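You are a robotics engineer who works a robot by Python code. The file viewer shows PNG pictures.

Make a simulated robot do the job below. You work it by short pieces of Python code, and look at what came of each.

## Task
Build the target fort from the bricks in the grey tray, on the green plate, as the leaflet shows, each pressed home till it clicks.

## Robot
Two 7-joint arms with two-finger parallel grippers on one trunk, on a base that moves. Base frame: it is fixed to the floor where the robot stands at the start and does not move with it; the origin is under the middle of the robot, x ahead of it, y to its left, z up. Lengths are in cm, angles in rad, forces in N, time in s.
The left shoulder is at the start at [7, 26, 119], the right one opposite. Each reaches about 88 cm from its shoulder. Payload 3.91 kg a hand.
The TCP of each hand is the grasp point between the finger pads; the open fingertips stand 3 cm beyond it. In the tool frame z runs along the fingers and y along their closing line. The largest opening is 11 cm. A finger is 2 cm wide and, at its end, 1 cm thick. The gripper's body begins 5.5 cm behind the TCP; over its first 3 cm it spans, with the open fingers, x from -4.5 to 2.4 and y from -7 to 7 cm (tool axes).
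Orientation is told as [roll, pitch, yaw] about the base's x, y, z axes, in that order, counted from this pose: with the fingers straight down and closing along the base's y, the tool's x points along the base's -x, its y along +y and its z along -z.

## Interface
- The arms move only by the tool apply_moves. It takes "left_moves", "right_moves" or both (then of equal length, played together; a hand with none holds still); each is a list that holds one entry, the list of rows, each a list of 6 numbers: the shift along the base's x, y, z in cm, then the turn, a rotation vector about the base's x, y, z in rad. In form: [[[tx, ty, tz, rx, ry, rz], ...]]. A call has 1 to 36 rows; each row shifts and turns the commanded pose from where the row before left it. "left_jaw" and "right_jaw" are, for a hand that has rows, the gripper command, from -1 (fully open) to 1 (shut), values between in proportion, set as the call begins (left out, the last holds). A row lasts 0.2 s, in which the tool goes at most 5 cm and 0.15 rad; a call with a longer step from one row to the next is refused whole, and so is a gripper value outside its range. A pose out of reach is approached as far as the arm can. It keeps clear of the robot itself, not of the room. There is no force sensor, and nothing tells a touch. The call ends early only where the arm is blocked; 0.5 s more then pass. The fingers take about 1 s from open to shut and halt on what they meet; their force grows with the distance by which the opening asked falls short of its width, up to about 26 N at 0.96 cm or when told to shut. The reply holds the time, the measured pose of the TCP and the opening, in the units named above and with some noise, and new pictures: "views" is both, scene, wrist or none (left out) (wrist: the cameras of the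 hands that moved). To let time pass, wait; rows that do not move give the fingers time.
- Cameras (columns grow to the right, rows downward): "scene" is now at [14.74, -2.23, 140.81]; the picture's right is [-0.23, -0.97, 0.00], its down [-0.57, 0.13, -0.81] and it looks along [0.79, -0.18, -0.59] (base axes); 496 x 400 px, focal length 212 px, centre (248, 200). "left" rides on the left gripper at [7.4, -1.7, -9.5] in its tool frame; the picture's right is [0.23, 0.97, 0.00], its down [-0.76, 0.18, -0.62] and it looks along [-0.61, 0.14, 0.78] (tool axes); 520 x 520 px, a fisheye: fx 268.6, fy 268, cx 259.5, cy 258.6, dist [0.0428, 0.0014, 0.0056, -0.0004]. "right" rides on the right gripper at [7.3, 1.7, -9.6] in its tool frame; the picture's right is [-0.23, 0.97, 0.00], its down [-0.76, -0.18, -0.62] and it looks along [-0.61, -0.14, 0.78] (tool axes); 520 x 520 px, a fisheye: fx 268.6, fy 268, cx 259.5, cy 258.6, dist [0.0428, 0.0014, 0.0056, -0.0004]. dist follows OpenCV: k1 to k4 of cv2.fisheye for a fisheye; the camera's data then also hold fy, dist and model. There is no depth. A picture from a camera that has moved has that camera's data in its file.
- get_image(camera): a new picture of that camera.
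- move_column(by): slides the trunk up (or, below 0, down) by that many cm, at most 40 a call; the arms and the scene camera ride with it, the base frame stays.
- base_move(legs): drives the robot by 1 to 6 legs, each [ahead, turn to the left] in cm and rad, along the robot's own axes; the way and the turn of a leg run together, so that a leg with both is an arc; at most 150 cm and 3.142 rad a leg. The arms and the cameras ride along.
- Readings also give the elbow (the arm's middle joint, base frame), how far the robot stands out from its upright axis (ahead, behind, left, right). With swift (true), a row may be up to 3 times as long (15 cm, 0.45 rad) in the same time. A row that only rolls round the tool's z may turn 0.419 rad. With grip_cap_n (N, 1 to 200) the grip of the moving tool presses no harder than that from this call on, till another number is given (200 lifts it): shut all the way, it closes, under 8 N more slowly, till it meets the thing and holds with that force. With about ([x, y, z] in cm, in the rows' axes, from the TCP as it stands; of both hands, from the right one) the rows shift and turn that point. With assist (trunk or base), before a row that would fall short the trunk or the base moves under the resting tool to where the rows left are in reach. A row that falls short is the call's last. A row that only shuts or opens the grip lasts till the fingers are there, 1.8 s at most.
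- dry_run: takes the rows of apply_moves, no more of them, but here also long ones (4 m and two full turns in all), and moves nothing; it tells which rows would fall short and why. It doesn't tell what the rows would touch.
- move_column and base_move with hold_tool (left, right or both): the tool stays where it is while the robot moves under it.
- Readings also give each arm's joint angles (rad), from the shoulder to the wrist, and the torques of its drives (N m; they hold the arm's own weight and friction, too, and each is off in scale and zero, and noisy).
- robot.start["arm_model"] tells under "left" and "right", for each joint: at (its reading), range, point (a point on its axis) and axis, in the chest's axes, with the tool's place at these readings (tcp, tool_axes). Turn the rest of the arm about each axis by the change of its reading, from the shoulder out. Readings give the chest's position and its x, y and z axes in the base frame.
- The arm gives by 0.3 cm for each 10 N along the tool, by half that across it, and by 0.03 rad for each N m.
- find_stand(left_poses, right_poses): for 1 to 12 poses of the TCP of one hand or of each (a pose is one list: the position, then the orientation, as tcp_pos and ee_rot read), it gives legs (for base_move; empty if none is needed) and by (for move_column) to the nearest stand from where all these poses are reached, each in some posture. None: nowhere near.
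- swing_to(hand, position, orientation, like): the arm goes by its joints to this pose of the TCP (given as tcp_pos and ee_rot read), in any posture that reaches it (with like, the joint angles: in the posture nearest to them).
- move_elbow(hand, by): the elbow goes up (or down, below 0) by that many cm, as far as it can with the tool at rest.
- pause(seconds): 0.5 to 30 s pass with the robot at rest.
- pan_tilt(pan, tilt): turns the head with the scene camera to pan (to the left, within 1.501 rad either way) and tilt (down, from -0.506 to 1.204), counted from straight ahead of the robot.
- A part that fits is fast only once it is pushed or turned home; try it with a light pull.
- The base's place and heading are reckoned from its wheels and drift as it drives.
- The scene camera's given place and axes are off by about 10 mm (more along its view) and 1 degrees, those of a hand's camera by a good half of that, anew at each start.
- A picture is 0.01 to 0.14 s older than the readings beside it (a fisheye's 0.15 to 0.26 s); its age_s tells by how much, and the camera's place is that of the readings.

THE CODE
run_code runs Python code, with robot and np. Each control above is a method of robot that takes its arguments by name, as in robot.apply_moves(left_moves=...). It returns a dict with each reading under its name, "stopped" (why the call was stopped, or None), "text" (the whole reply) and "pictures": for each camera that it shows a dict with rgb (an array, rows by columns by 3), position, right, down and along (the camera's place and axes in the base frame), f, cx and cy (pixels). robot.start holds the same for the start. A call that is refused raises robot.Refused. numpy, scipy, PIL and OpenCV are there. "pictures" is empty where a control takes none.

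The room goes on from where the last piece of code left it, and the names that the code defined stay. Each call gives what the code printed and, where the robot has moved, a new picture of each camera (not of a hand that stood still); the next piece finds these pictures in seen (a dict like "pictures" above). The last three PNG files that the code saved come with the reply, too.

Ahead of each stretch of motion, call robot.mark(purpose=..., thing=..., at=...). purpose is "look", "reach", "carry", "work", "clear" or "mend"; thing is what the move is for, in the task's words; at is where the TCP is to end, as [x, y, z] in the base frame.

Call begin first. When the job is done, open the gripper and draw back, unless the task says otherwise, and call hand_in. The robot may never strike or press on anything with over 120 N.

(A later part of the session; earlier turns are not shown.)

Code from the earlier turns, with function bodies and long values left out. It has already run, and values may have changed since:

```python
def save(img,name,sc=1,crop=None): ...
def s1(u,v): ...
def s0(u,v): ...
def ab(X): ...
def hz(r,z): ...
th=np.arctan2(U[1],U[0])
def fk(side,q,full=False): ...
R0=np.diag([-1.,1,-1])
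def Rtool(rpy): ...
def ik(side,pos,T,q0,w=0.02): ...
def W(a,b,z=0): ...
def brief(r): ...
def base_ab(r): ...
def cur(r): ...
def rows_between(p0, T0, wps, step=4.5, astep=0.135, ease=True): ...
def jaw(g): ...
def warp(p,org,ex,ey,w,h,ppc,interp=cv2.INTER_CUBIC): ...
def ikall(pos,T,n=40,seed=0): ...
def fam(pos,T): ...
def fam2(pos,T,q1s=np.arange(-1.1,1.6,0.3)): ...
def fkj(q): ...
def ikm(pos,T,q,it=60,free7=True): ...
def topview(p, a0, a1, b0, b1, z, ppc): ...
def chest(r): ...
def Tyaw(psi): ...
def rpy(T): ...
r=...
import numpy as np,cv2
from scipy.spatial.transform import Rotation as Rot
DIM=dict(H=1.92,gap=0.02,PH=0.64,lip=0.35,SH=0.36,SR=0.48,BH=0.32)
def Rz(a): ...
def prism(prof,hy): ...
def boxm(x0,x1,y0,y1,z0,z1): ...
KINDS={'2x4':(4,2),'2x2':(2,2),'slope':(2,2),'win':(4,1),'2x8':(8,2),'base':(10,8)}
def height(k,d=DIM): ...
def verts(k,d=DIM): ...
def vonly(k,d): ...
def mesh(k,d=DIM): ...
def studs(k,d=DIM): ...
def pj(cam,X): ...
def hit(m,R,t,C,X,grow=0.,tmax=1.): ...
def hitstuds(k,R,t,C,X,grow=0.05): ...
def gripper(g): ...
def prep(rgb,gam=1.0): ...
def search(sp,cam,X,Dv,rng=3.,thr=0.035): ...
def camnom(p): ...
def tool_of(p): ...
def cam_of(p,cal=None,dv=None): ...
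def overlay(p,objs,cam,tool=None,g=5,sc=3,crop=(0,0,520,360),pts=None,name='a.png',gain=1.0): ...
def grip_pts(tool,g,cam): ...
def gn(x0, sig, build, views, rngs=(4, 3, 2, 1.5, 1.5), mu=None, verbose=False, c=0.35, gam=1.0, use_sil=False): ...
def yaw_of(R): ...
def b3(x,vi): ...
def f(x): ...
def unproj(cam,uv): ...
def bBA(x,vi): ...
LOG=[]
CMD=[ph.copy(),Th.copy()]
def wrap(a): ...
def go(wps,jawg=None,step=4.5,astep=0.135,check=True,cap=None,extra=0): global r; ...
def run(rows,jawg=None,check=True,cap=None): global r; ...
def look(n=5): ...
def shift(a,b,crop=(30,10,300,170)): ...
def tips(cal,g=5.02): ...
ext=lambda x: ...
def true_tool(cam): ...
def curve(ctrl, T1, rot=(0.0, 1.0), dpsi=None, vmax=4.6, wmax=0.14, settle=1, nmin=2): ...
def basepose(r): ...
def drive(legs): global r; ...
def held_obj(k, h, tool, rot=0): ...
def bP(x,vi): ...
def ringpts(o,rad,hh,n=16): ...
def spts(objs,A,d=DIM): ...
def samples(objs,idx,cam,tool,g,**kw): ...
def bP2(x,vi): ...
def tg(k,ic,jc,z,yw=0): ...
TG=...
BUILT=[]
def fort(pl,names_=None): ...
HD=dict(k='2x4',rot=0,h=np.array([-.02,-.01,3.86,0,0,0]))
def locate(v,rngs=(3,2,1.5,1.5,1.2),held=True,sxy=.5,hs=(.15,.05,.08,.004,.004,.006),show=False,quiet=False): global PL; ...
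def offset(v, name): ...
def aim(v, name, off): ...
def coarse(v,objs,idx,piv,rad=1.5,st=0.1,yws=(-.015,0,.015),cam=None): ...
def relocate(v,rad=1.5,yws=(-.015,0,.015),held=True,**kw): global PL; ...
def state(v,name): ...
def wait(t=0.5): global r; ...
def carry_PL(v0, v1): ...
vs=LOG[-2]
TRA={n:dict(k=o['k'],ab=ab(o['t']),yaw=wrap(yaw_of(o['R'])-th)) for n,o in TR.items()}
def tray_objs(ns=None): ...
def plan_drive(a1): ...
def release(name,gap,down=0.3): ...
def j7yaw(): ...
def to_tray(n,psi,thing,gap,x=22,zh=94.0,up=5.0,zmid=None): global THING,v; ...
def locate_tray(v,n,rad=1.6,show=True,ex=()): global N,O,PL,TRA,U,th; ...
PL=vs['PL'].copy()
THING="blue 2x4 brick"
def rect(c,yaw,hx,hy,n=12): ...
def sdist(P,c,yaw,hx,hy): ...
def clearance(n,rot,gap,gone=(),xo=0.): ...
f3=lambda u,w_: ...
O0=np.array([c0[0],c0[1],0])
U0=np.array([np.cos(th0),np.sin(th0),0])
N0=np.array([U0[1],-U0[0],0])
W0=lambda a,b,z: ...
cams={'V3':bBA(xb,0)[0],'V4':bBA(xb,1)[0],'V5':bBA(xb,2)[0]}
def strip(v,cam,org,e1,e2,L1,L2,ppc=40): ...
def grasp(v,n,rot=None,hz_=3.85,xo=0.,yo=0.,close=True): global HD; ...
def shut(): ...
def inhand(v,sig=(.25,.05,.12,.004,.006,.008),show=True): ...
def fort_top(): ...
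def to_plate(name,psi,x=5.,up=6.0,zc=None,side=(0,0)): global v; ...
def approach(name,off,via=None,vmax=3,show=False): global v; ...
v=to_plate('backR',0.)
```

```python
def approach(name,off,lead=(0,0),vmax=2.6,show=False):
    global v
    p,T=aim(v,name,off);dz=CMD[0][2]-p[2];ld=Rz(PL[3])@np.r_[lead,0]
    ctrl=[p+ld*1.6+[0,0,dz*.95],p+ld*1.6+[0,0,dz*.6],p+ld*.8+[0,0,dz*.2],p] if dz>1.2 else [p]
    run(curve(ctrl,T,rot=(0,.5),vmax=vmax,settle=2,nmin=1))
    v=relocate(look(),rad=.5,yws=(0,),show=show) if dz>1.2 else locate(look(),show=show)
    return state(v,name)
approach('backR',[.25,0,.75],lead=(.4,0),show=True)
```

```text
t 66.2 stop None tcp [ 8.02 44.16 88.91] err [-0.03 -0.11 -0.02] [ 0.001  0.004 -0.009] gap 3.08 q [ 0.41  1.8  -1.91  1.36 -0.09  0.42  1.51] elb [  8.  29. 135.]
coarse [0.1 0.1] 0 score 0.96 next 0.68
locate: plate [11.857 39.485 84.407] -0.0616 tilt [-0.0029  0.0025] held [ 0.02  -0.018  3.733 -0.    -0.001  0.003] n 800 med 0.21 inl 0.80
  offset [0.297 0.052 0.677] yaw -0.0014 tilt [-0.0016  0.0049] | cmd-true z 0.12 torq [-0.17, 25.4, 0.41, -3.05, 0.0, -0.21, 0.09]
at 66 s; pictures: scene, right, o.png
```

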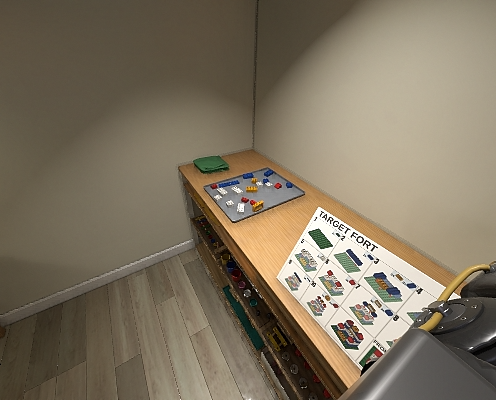

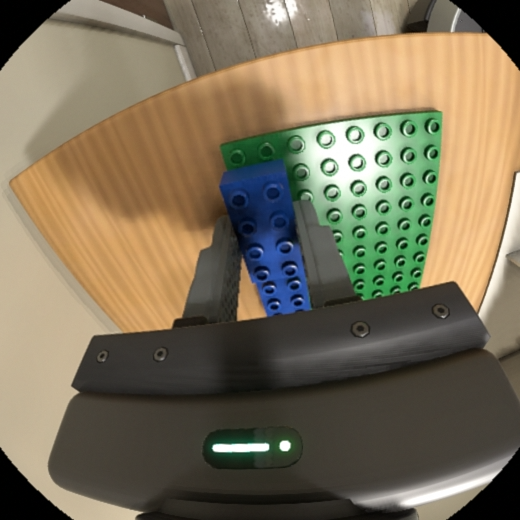

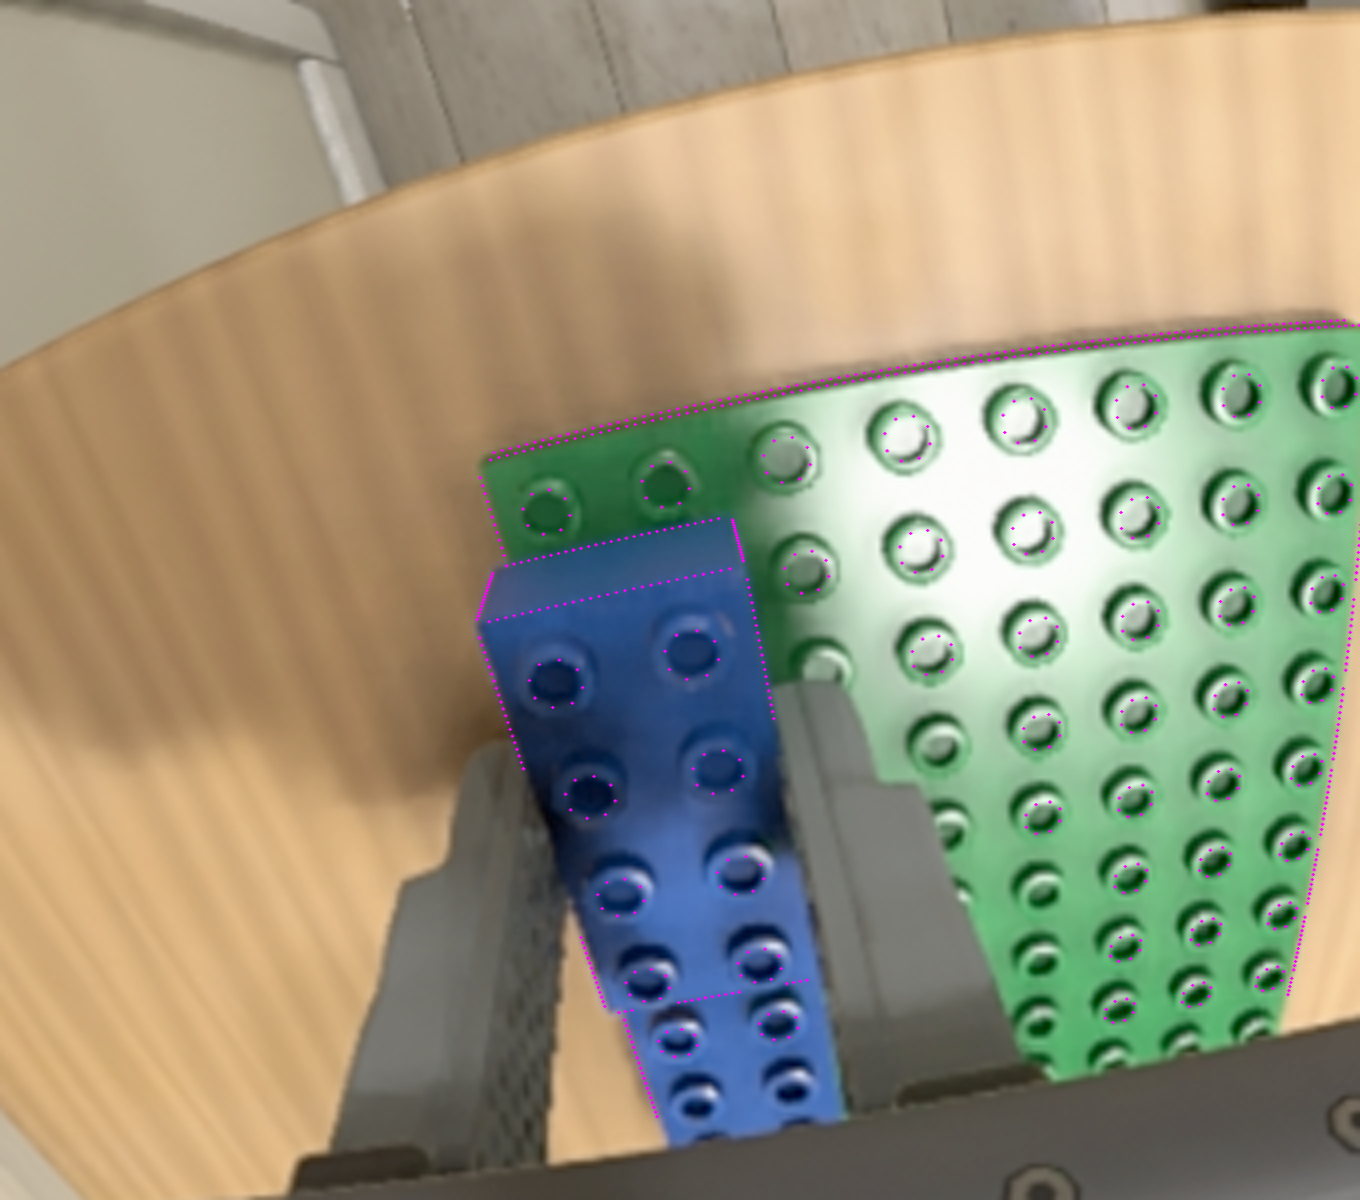

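```python
def align(name,z=0.52,tol=0.055,bias=(0,0),tries=3):
    for k in range(tries):
        d,dy,_=offset(v,name)
        if np.abs(d[:2]-bias).max()<tol and abs(dy)<0.012 and d[2]<0.95: return True
        approach(name,[bias[0],bias[1],z])
    d,dy,_=offset(v,name);return np.abs(d[:2]-bias).max()<tol*1.3
def press(name,over=1.55,bias=(0,0),show=False):
    global v
    p,T=aim(v,name,[bias[0],bias[1],0.45]);dz=0.45+over;n=int(np.ceil(dz/0.42))
    robot.mark(purpose="work",thing=THING,at=[float(x) for x in p-[0,0,.45]])
    run(curve([p],T,nmin=1,settle=0)+[[0,0,-dz/n,0,0,0]]*n+[[0.]*6]*2)
    v=locate(look(),rngs=(4,3,2,1.5,1.2),hs=(.15,.05,.15,.006,.008,.008),show=show);return state(v,name)
def pull(name,lift=0.25):
    global v,PL,vs
    vs=v;give=float(np.mean([v['read'][0][2],v['tool'][0][2]])-CMD[0][2]);dz=give+lift;n=int(np.ceil(dz/.6))
    run([[0,0,dz/n,0,0,0]]*n+[[0.]*6]*2)
    v=look();PL=carry_PL(vs,v);v=locate(v);d,_=state(v,name);d0=offset(vs,name)[0]
    rise=v['read'][0][2]-vs['read'][0][2];print('  pull: hand rose %.2f, piece left its seat by %.3f'%(rise,d[2]-d0[2]));return d[2]-d0[2]
ok=align('backR',bias=(-.02,.02));print(ok)
if ok: press('backR',bias=(-.02,.02),show=True)
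```

```text
t 66.8 stop None tcp [ 8.31 44.12 88.79] err [-0.07 -0.11  0.01] [ 0.001  0.004 -0.01 ] gap 3.08 q [ 0.41  1.79 -1.9   1.36 -0.1   0.42  1.51] elb [  8.  29. 135.]
locate: plate [11.852 39.437 84.401] -0.062 tilt [-0.0029  0.0016] held [ 0.021 -0.02   3.735 -0.    -0.001  0.004] n 850 med 0.22 inl 0.82
  offset [ 0.042 -0.058  0.558] yaw -0.0018 tilt [-0.0018  0.0023] | cmd-true z 0.08 torq [-0.58, 24.21, 1.05, -3.83, -0.21, -0.11, 0.02]
t 67.5 stop None tcp [ 8.39 44.24 88.73] err [-0.04 -0.13 -0.01] [ 0.001  0.003 -0.003] gap 3.08 q [ 0.41  1.79 -1.9   1.35 -0.1   0.42  1.5 ] elb [  8.  29. 135.]
locate: plate [11.837 39.537 84.47 ] -0.0626 tilt [-0.0013  0.0009] held [ 0.015 -0.024  3.747 -0.    -0.001  0.003] n 841 med 0.22 inl 0.80
  offset [-0.076  0.025  0.503] yaw 0.0076 tilt [-0.0008  0.0033] | cmd-true z 0.02 torq [-0.54, 24.79, 0.34, -3.38, -0.09, -0.12, 0.06]
t 68.2 stop None tcp [ 8.21 44.22 88.72] err [-0.15 -0.19 -0.04] [ 0.001  0.003 -0.004] gap 3.08 q [ 0.41  1.79 -1.9   1.35 -0.1   0.42  1.51] elb [  8.  29. 135.]
locate: plate [11.819 39.483 84.372] -0.0618 tilt [-0.0012  0.0008] held [ 0.017 -0.024  3.749 -0.    -0.001  0.003] n 838 med 0.22 inl 0.79
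  offset [-0.017  0.036  0.499] yaw -0.0015 tilt [-0.0006  0.0027] | cmd-true z 0.14 torq [0.06, 25.41, 0.68, -3.23, -0.08, -0.19, 0.03]
True
t 70.1 stop None tcp [ 8.3  44.24 88.02] err [-0.05 -0.17  1.31] [ 0.004  0.003 -0.006] gap 3.09 q [ 0.42  1.76 -1.93  1.31 -0.07  0.44  1.53] elb [  8.  29. 134.]
locate: plate [11.817 39.533 84.523] -0.0613 tilt [-0.0022  0.0022] held [-0.016 -0.03   3.289  0.001 -0.005  0.003] n 782 med 0.20 inl 0.80
  offset [0.042 0.035 0.26 ] yaw -0.0001 tilt [0.0034 0.0048] | cmd-true z -1.36 torq [-0.55, 10.49, -0.89, 0.38, -0.55, -0.24, 0.03]
at 70 s; pictures: scene, right, left, o.png
```

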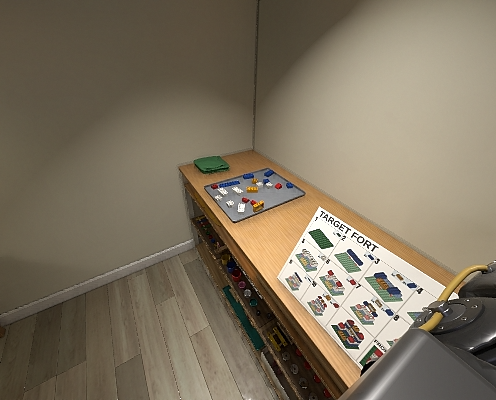

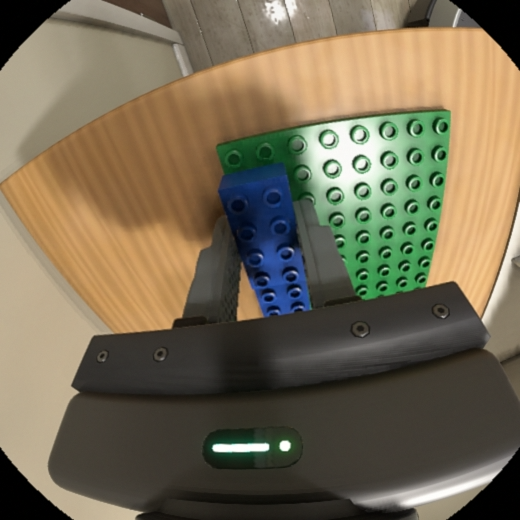

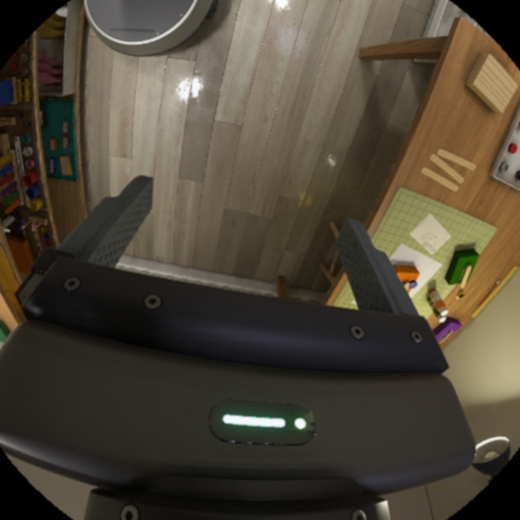

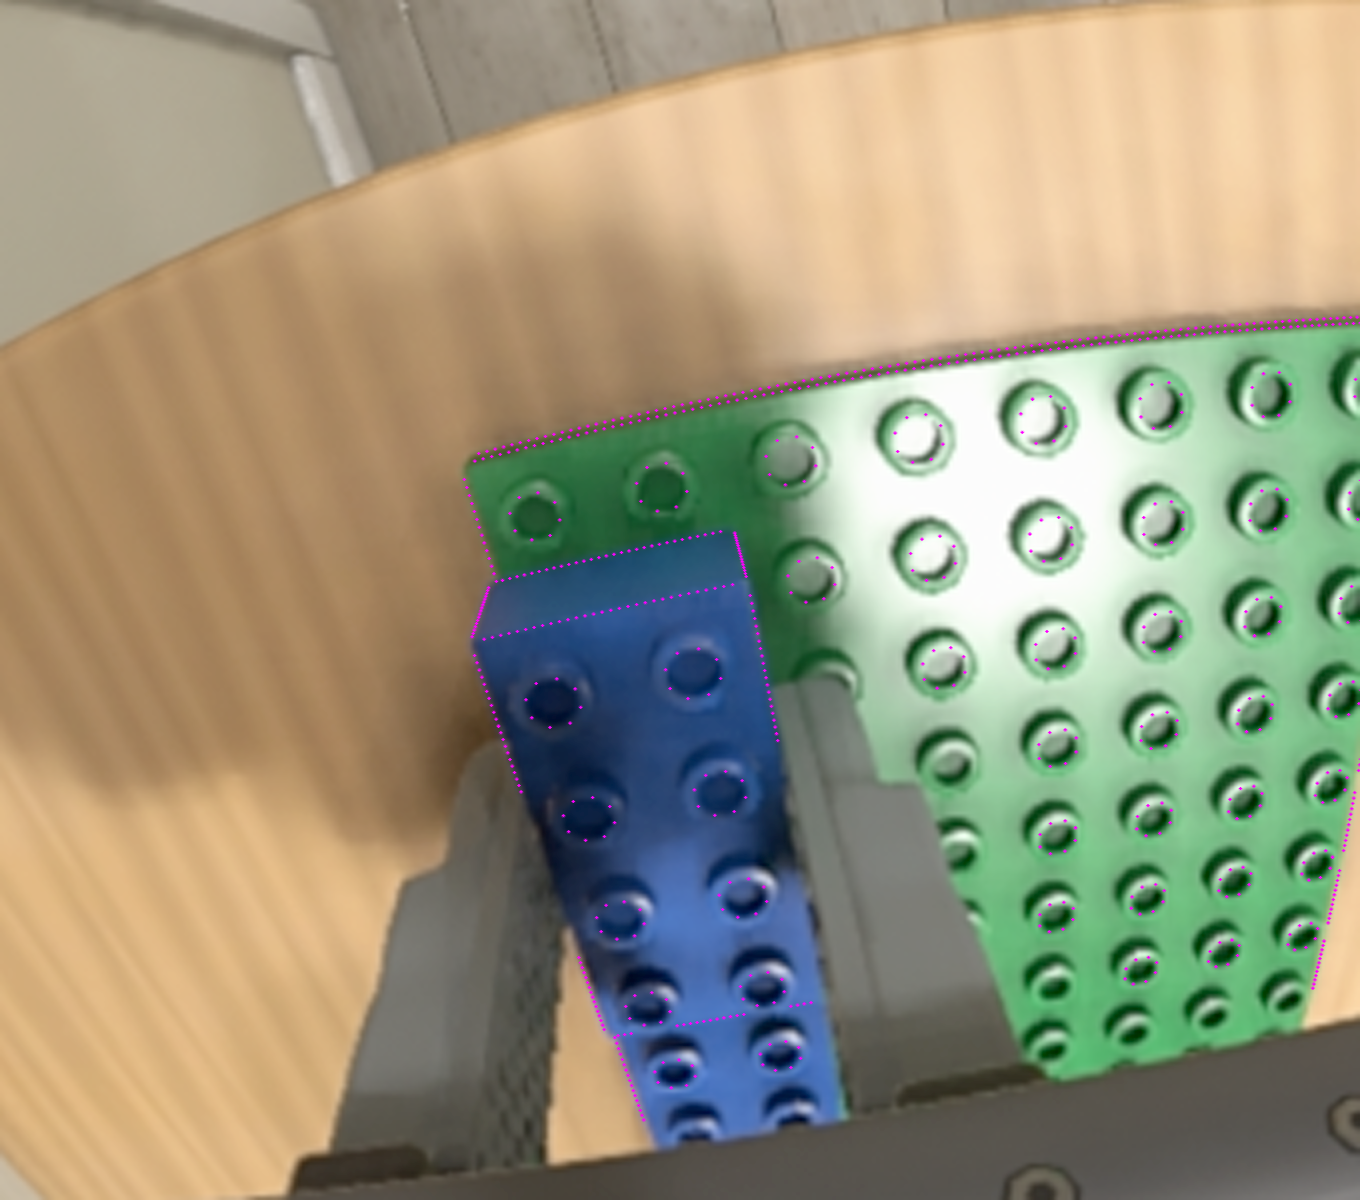

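```python
def measure(v,name,z0=0.1,show=True,extra=()):
    # free fit of one set piece against the rest of the fort
    global PL
    t=TG[name];others=[n for n in BUILT if n!=name]
    def b(x,vi):
        cam=cam_of(v,dv=np.r_[0,0,0,x[4:6],0]);tool=true_tool(cam);objs=fort(x[:4],others);Rp=Rz(x[3])
        objs.append(dict(k=t['k'],t=x[:3]+Rp@(t['t']+x[6:9]),R=Rp@Rot.from_rotvec(x[9:12]).as_matrix()@Rz(t['yaw'])))
        return cam,objs,range(len(objs)),DIM,tool,v['g']
    x,inf=gn(np.r_[PL,0,0,0,0,z0,0,0,0],[.4,.4,.2,.03,.005,.005,.025,.025,.3,.01,.01,.005],b,[v],rngs=(4,3,2,1.5,1.2),mu=np.r_[PL,0,0,0,0,0.1,0,0,0])
    cam,objs,_,_,tool,g=b(x,0);PL=x[:4].copy();v.update(tool=tool,PL=PL.copy(),cam=cam,objs=objs)
    print('measure',name,'off',x[6:9].round(3),'+-%.3f'%inf['sd'][8],'rot',x[9:].round(3),'plate',ab(PL[:3]).round(2),'n',inf['n'],'med %.2f inl %.2f'%(inf['med'],inf['inl']),'tool z over plate %.2f'%(tool[0][2]-PL[2]),'give %.2f'%(np.mean([v['read'][0][2],tool[0][2]])-v['cmd'][0][2]),'torq',v['r']['right_joint torques'][1])
    if show: overlay(v,objs,cam,tool,g,4,(100,30,440,330),name='o.png',gain=1.4)
    return x[6:9]
def tip_press(name,over=1.6,at=(0,0),gap=0.7,open_=None):
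    global v
    t=TG[name];give=float(np.mean([v['read'][0][2],v['tool'][0][2]])-CMD[0][2])
    top=PL[:3]+Rz(PL[3])@(t['t']+np.r_[at,height(t['k'])+0.4])+[0,0,3.0]   # TCP with the tips on the seated studs
    p=CMD[0]+[0,0,give]+(top-v['tool'][0])
    robot.mark(purpose="work",thing=THING,at=[float(x) for x in top])
    n=max(1,int(np.ceil(give/.7)));run([[0,0,give/n,0,0,0]]*n,check=False)
    run([[0.]*6],jawg=open_ or r['right_finger_gap']+0.8,check=False)
    run(curve([np.r_[CMD[0][:2],p[2]+.9],p+[0,0,.9]],CMD[1],settle=0,vmax=2))
    run([[0.]*6],jawg=gap,check=False)
    dz=.9+over;n=int(np.ceil(dz/.5));run([[0,0,-dz/n,0,0,0]]*n+[[0.]*6]*2)
    v=look();return measure(v,name)
tip_press('backR')
```

```text
t 70.9 stop None tcp [ 8.37 44.19 87.96] err [-0.02 -0.09 -0.09] [ 0.003  0.004 -0.006] gap 3.08 q [ 0.41  1.78 -1.91  1.34 -0.09  0.42  1.52] elb [  8.  29. 134.]
t 71.7 stop None tcp [ 8.38 44.21 87.97] err [-0.   -0.1  -0.08] [ 0.004  0.004 -0.004] gap 3.89 q [ 0.41  1.78 -1.92  1.34 -0.08  0.42  1.52] elb [  8.  29. 134.]
t 72.6 stop None tcp [ 8.26 44.19 90.68] err [-0.14 -0.21 -0.04] [ 0.001  0.004 -0.004] gap 3.85 q [ 0.4   1.84 -1.85  1.39 -0.14  0.43  1.49] elb [  7.  28. 136.]
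t 73.4 stop None tcp [ 8.35 44.34 90.57] err [ 0.02 -0.27 -0.15] [ 0.003  0.005 -0.004] gap 0.77 q [ 0.4   1.84 -1.85  1.39 -0.14  0.43  1.49] elb [  7.  28. 136.]
t 74.9 stop None tcp [ 8.52 44.16 90.39] err [ 0.05 -0.03  2.17] [-0.003 -0.009 -0.004] gap 0.77 q [ 0.41  1.82 -1.88  1.36 -0.11  0.44  1.5 ] elb [  8.  29. 135.]
measure backR off [-0.016 -0.001  0.195] +-0.068 rot [-0.003  0.004 -0.001] plate [12.   39.3  84.46] n 696 med 0.24 inl 0.74 tool z over plate 5.80 give 2.11 torq 3.29
at 75 s; pictures: scene, right, o.png
```

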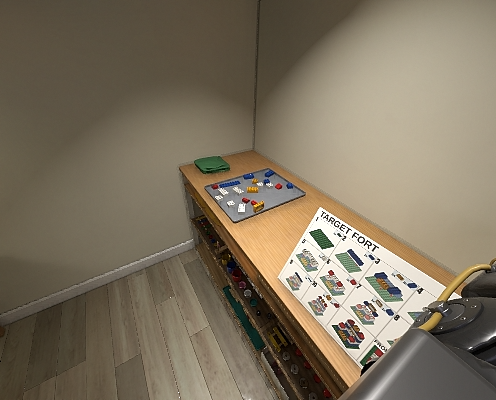

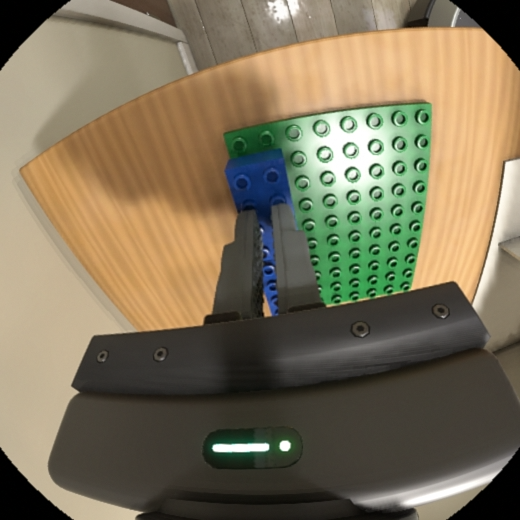

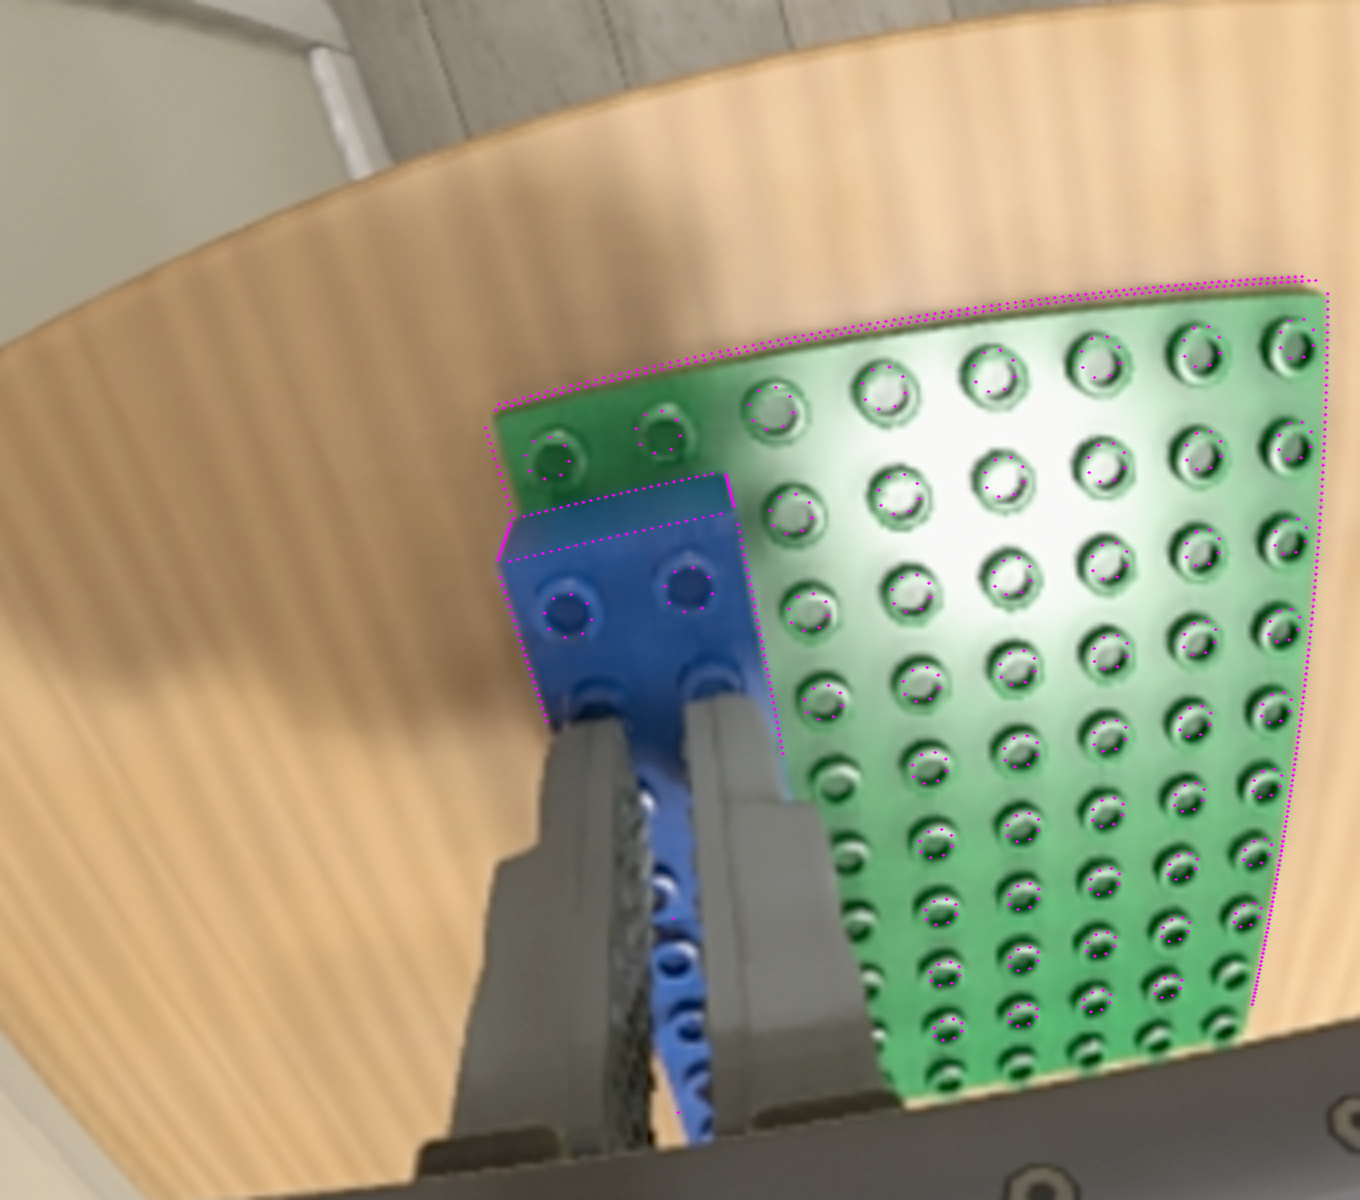

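```python
vp=v
best=[]
for dz in (-.3,-.15,0,.15):
    PL=LOG[-2]['PL']+[0,0,dz,0];objs=fort(PL);d,yw,s1_,s2_=coarse(v,objs,[0],PL[:3],.5,.05,(-.005,0,.005));best.append((s1_,PL+np.r_[d,yw]));print(dz,d,yw,s1_)
PL=max(best,key=lambda t:t[0])[1];measure(v,'backR',0.2)
save(v['rgb'],'a.png',10,(205,110,335,260))
```

```text
-0.3 [-0.    0.35  0.  ] 0.005 0.8945389838344154
-0.15 [-0.    0.35  0.  ] 0 0.8941909647623305
0 [-0.   0.3  0. ] 0 0.8832119520404429
0.15 [0.1  0.05 0.  ] 0.005 0.8649760909945763
measure backR off [-0.005  0.023  0.262] +-0.061 rot [-0.004  0.003  0.004] plate [12.   39.33 84.4 ] n 853 med 0.34 inl 0.67 tool z over plate 5.85 give 2.11 torq 3.29
at 75 s; pictures: o.png, a.png
```

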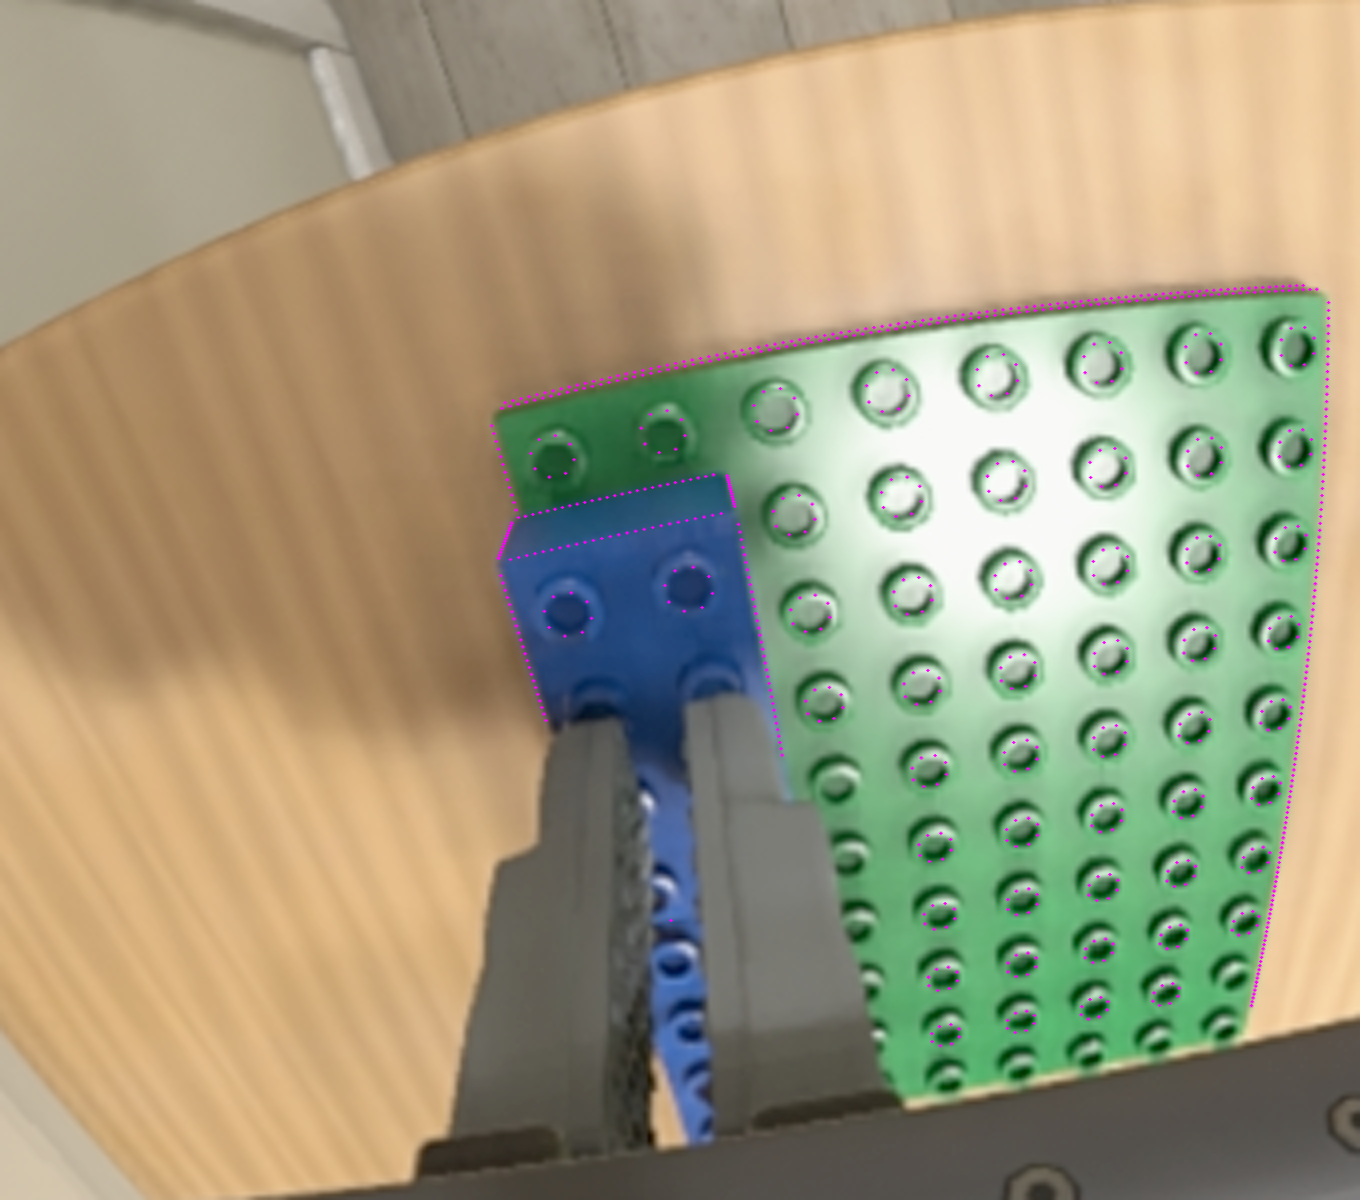

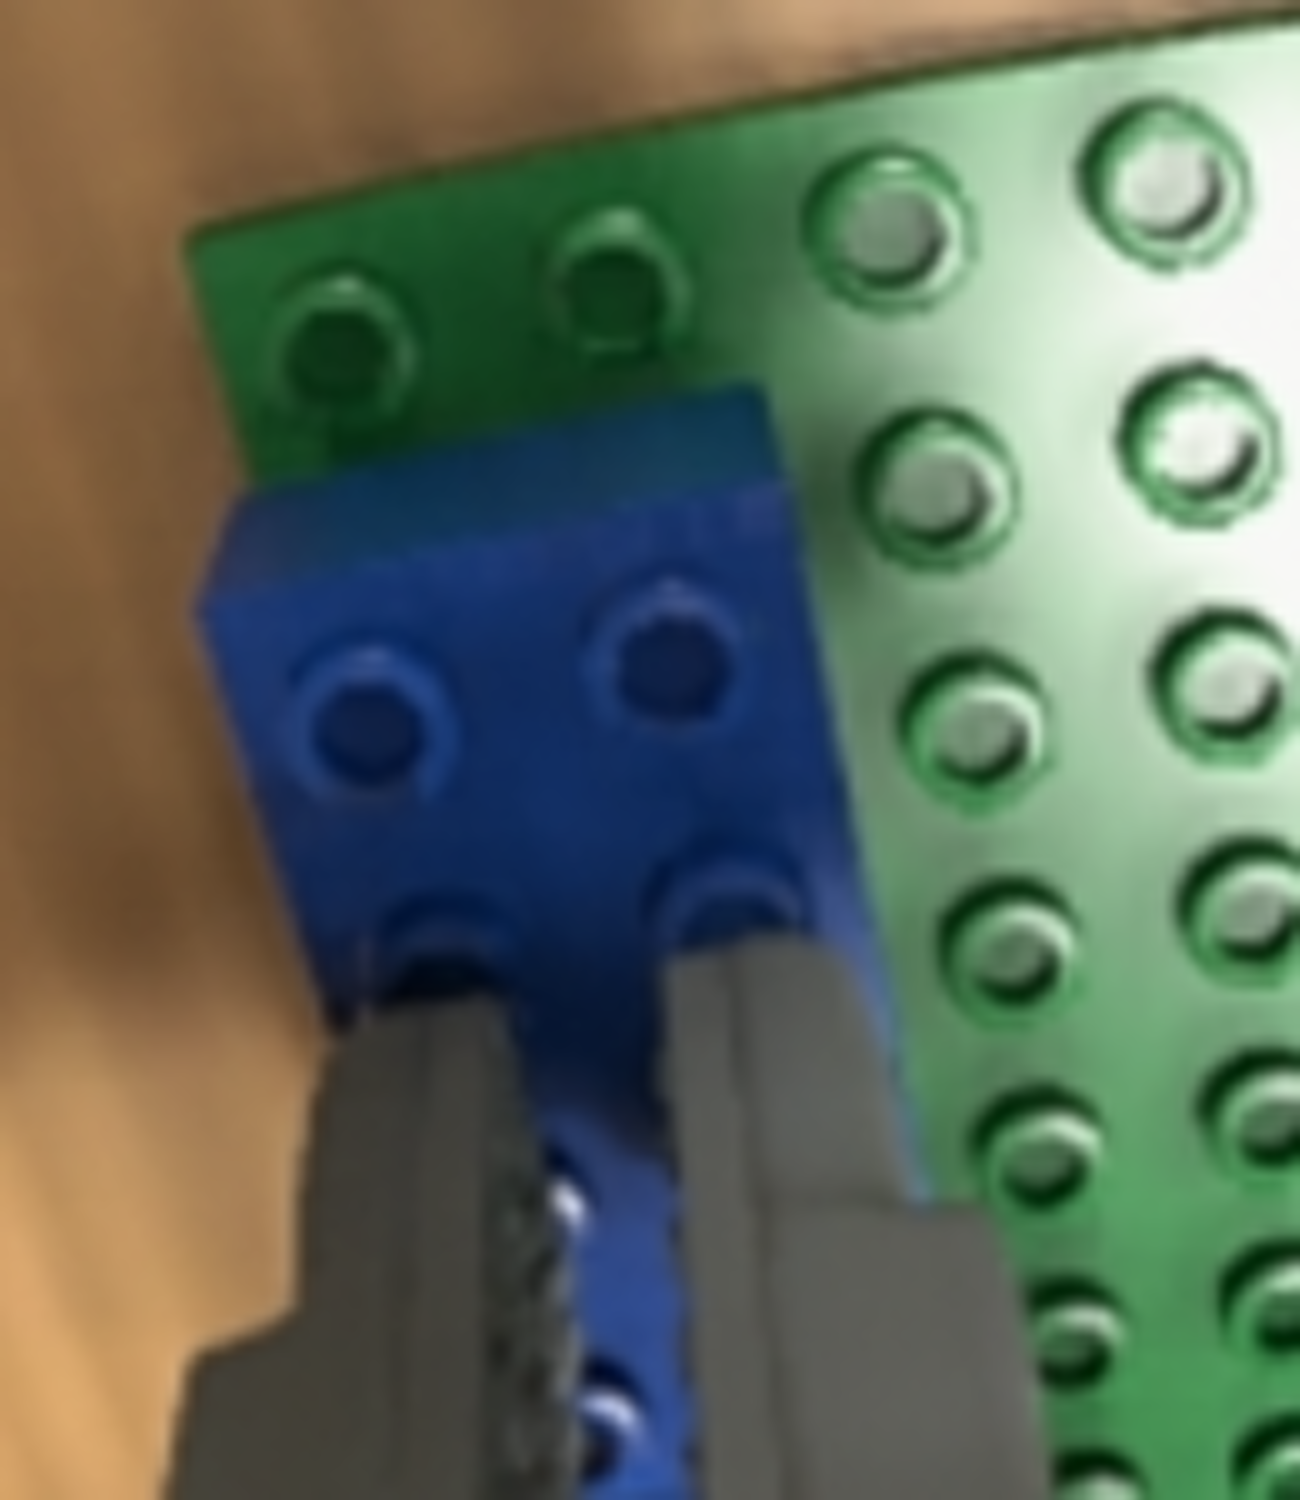

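```python
def freefit(v,name,pl,z0=.3,show=True,sp=(.2,.2,.4,.03,.03,.03)):
    t=TG[name];others=[n for n in BUILT if n!=name]
    def b(x,vi,which):
        cam=cam_of(v,dv=np.r_[0,0,0,x[4:6],0]);tool=true_tool(cam);objs=fort(x[:4],others);Rp=Rz(x[3])
        objs.append(dict(k=t['k'],t=x[:3]+Rp@(t['t']+x[6:9]),R=Rp@Rot.from_rotvec(x[9:12]).as_matrix()@Rz(t['yaw'])))
        return cam,objs,range(len(objs)-1) if which==0 else [len(objs)-1],DIM,tool,v['g']
    x=np.r_[pl,0,0,0,0,z0,0,0,0]
    x,inf=gn(x,[1,1,1,.05,.03,.03]+[0]*6,lambda x,vi:b(x,vi,0),[v],rngs=(5,4,3,3,2,2,1.5,1.5,1.2));print('plate',ab(x[:3]).round(3),x[4:6].round(4),inf['n'],inf['med'].round(2),inf['inl'].round(2),inf['sd'][:6].round(3))
    x,inf=gn(x,[0]*6+list(sp),lambda x,vi:b(x,vi,1),[v],rngs=(4,3,2,1.5,1.5,1.2));print('brick',x[6:].round(3),inf['n'],inf['med'].round(2),inf['sd'][6:].round(3))
    cam,objs,_,_,tool,g=b(x,0,0);print('tool over plate',tool[0][2]-x[2],'tool in plate',Rz(x[3]).T@(tool[0]-x[:3])-t['t'])
    if show: overlay(v,objs,cam,tool,g,6,(200,90,440,330),name='o.png',gain=1.4)
    return x
x=freefit(LOG[-2],'backR',LOG[-2]['PL'],show=False)
x=freefit(v,'backR',PL)
```

```text
plate [11.874 39.546 84.486] [-0.0044  0.0003] 553 0.19 0.8 [0.016 0.015 0.036 0.001 0.003 0.004]
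brick [0.103 0.035 0.32  0.002 0.008 0.001] 219 0.18 [0.02  0.022 0.032 0.011 0.006 0.004]
tool over plate 3.5858245064982555 tool in plate [0.1114 0.0136 3.5858]
plate [12.019 39.441 84.357] [-0.0186  0.0105] 575 0.34 0.61 [0.032 0.032 0.057 0.002 0.005 0.005]
brick [ 0.036 -0.013  0.317  0.006  0.002  0.015] 151 0.14 [0.022 0.032 0.062 0.014 0.01  0.007]
tool over plate 5.900265388309535 tool in plate [-0.1156 -0.0423  5.9003]
at 75 s; pictures: o.png
```

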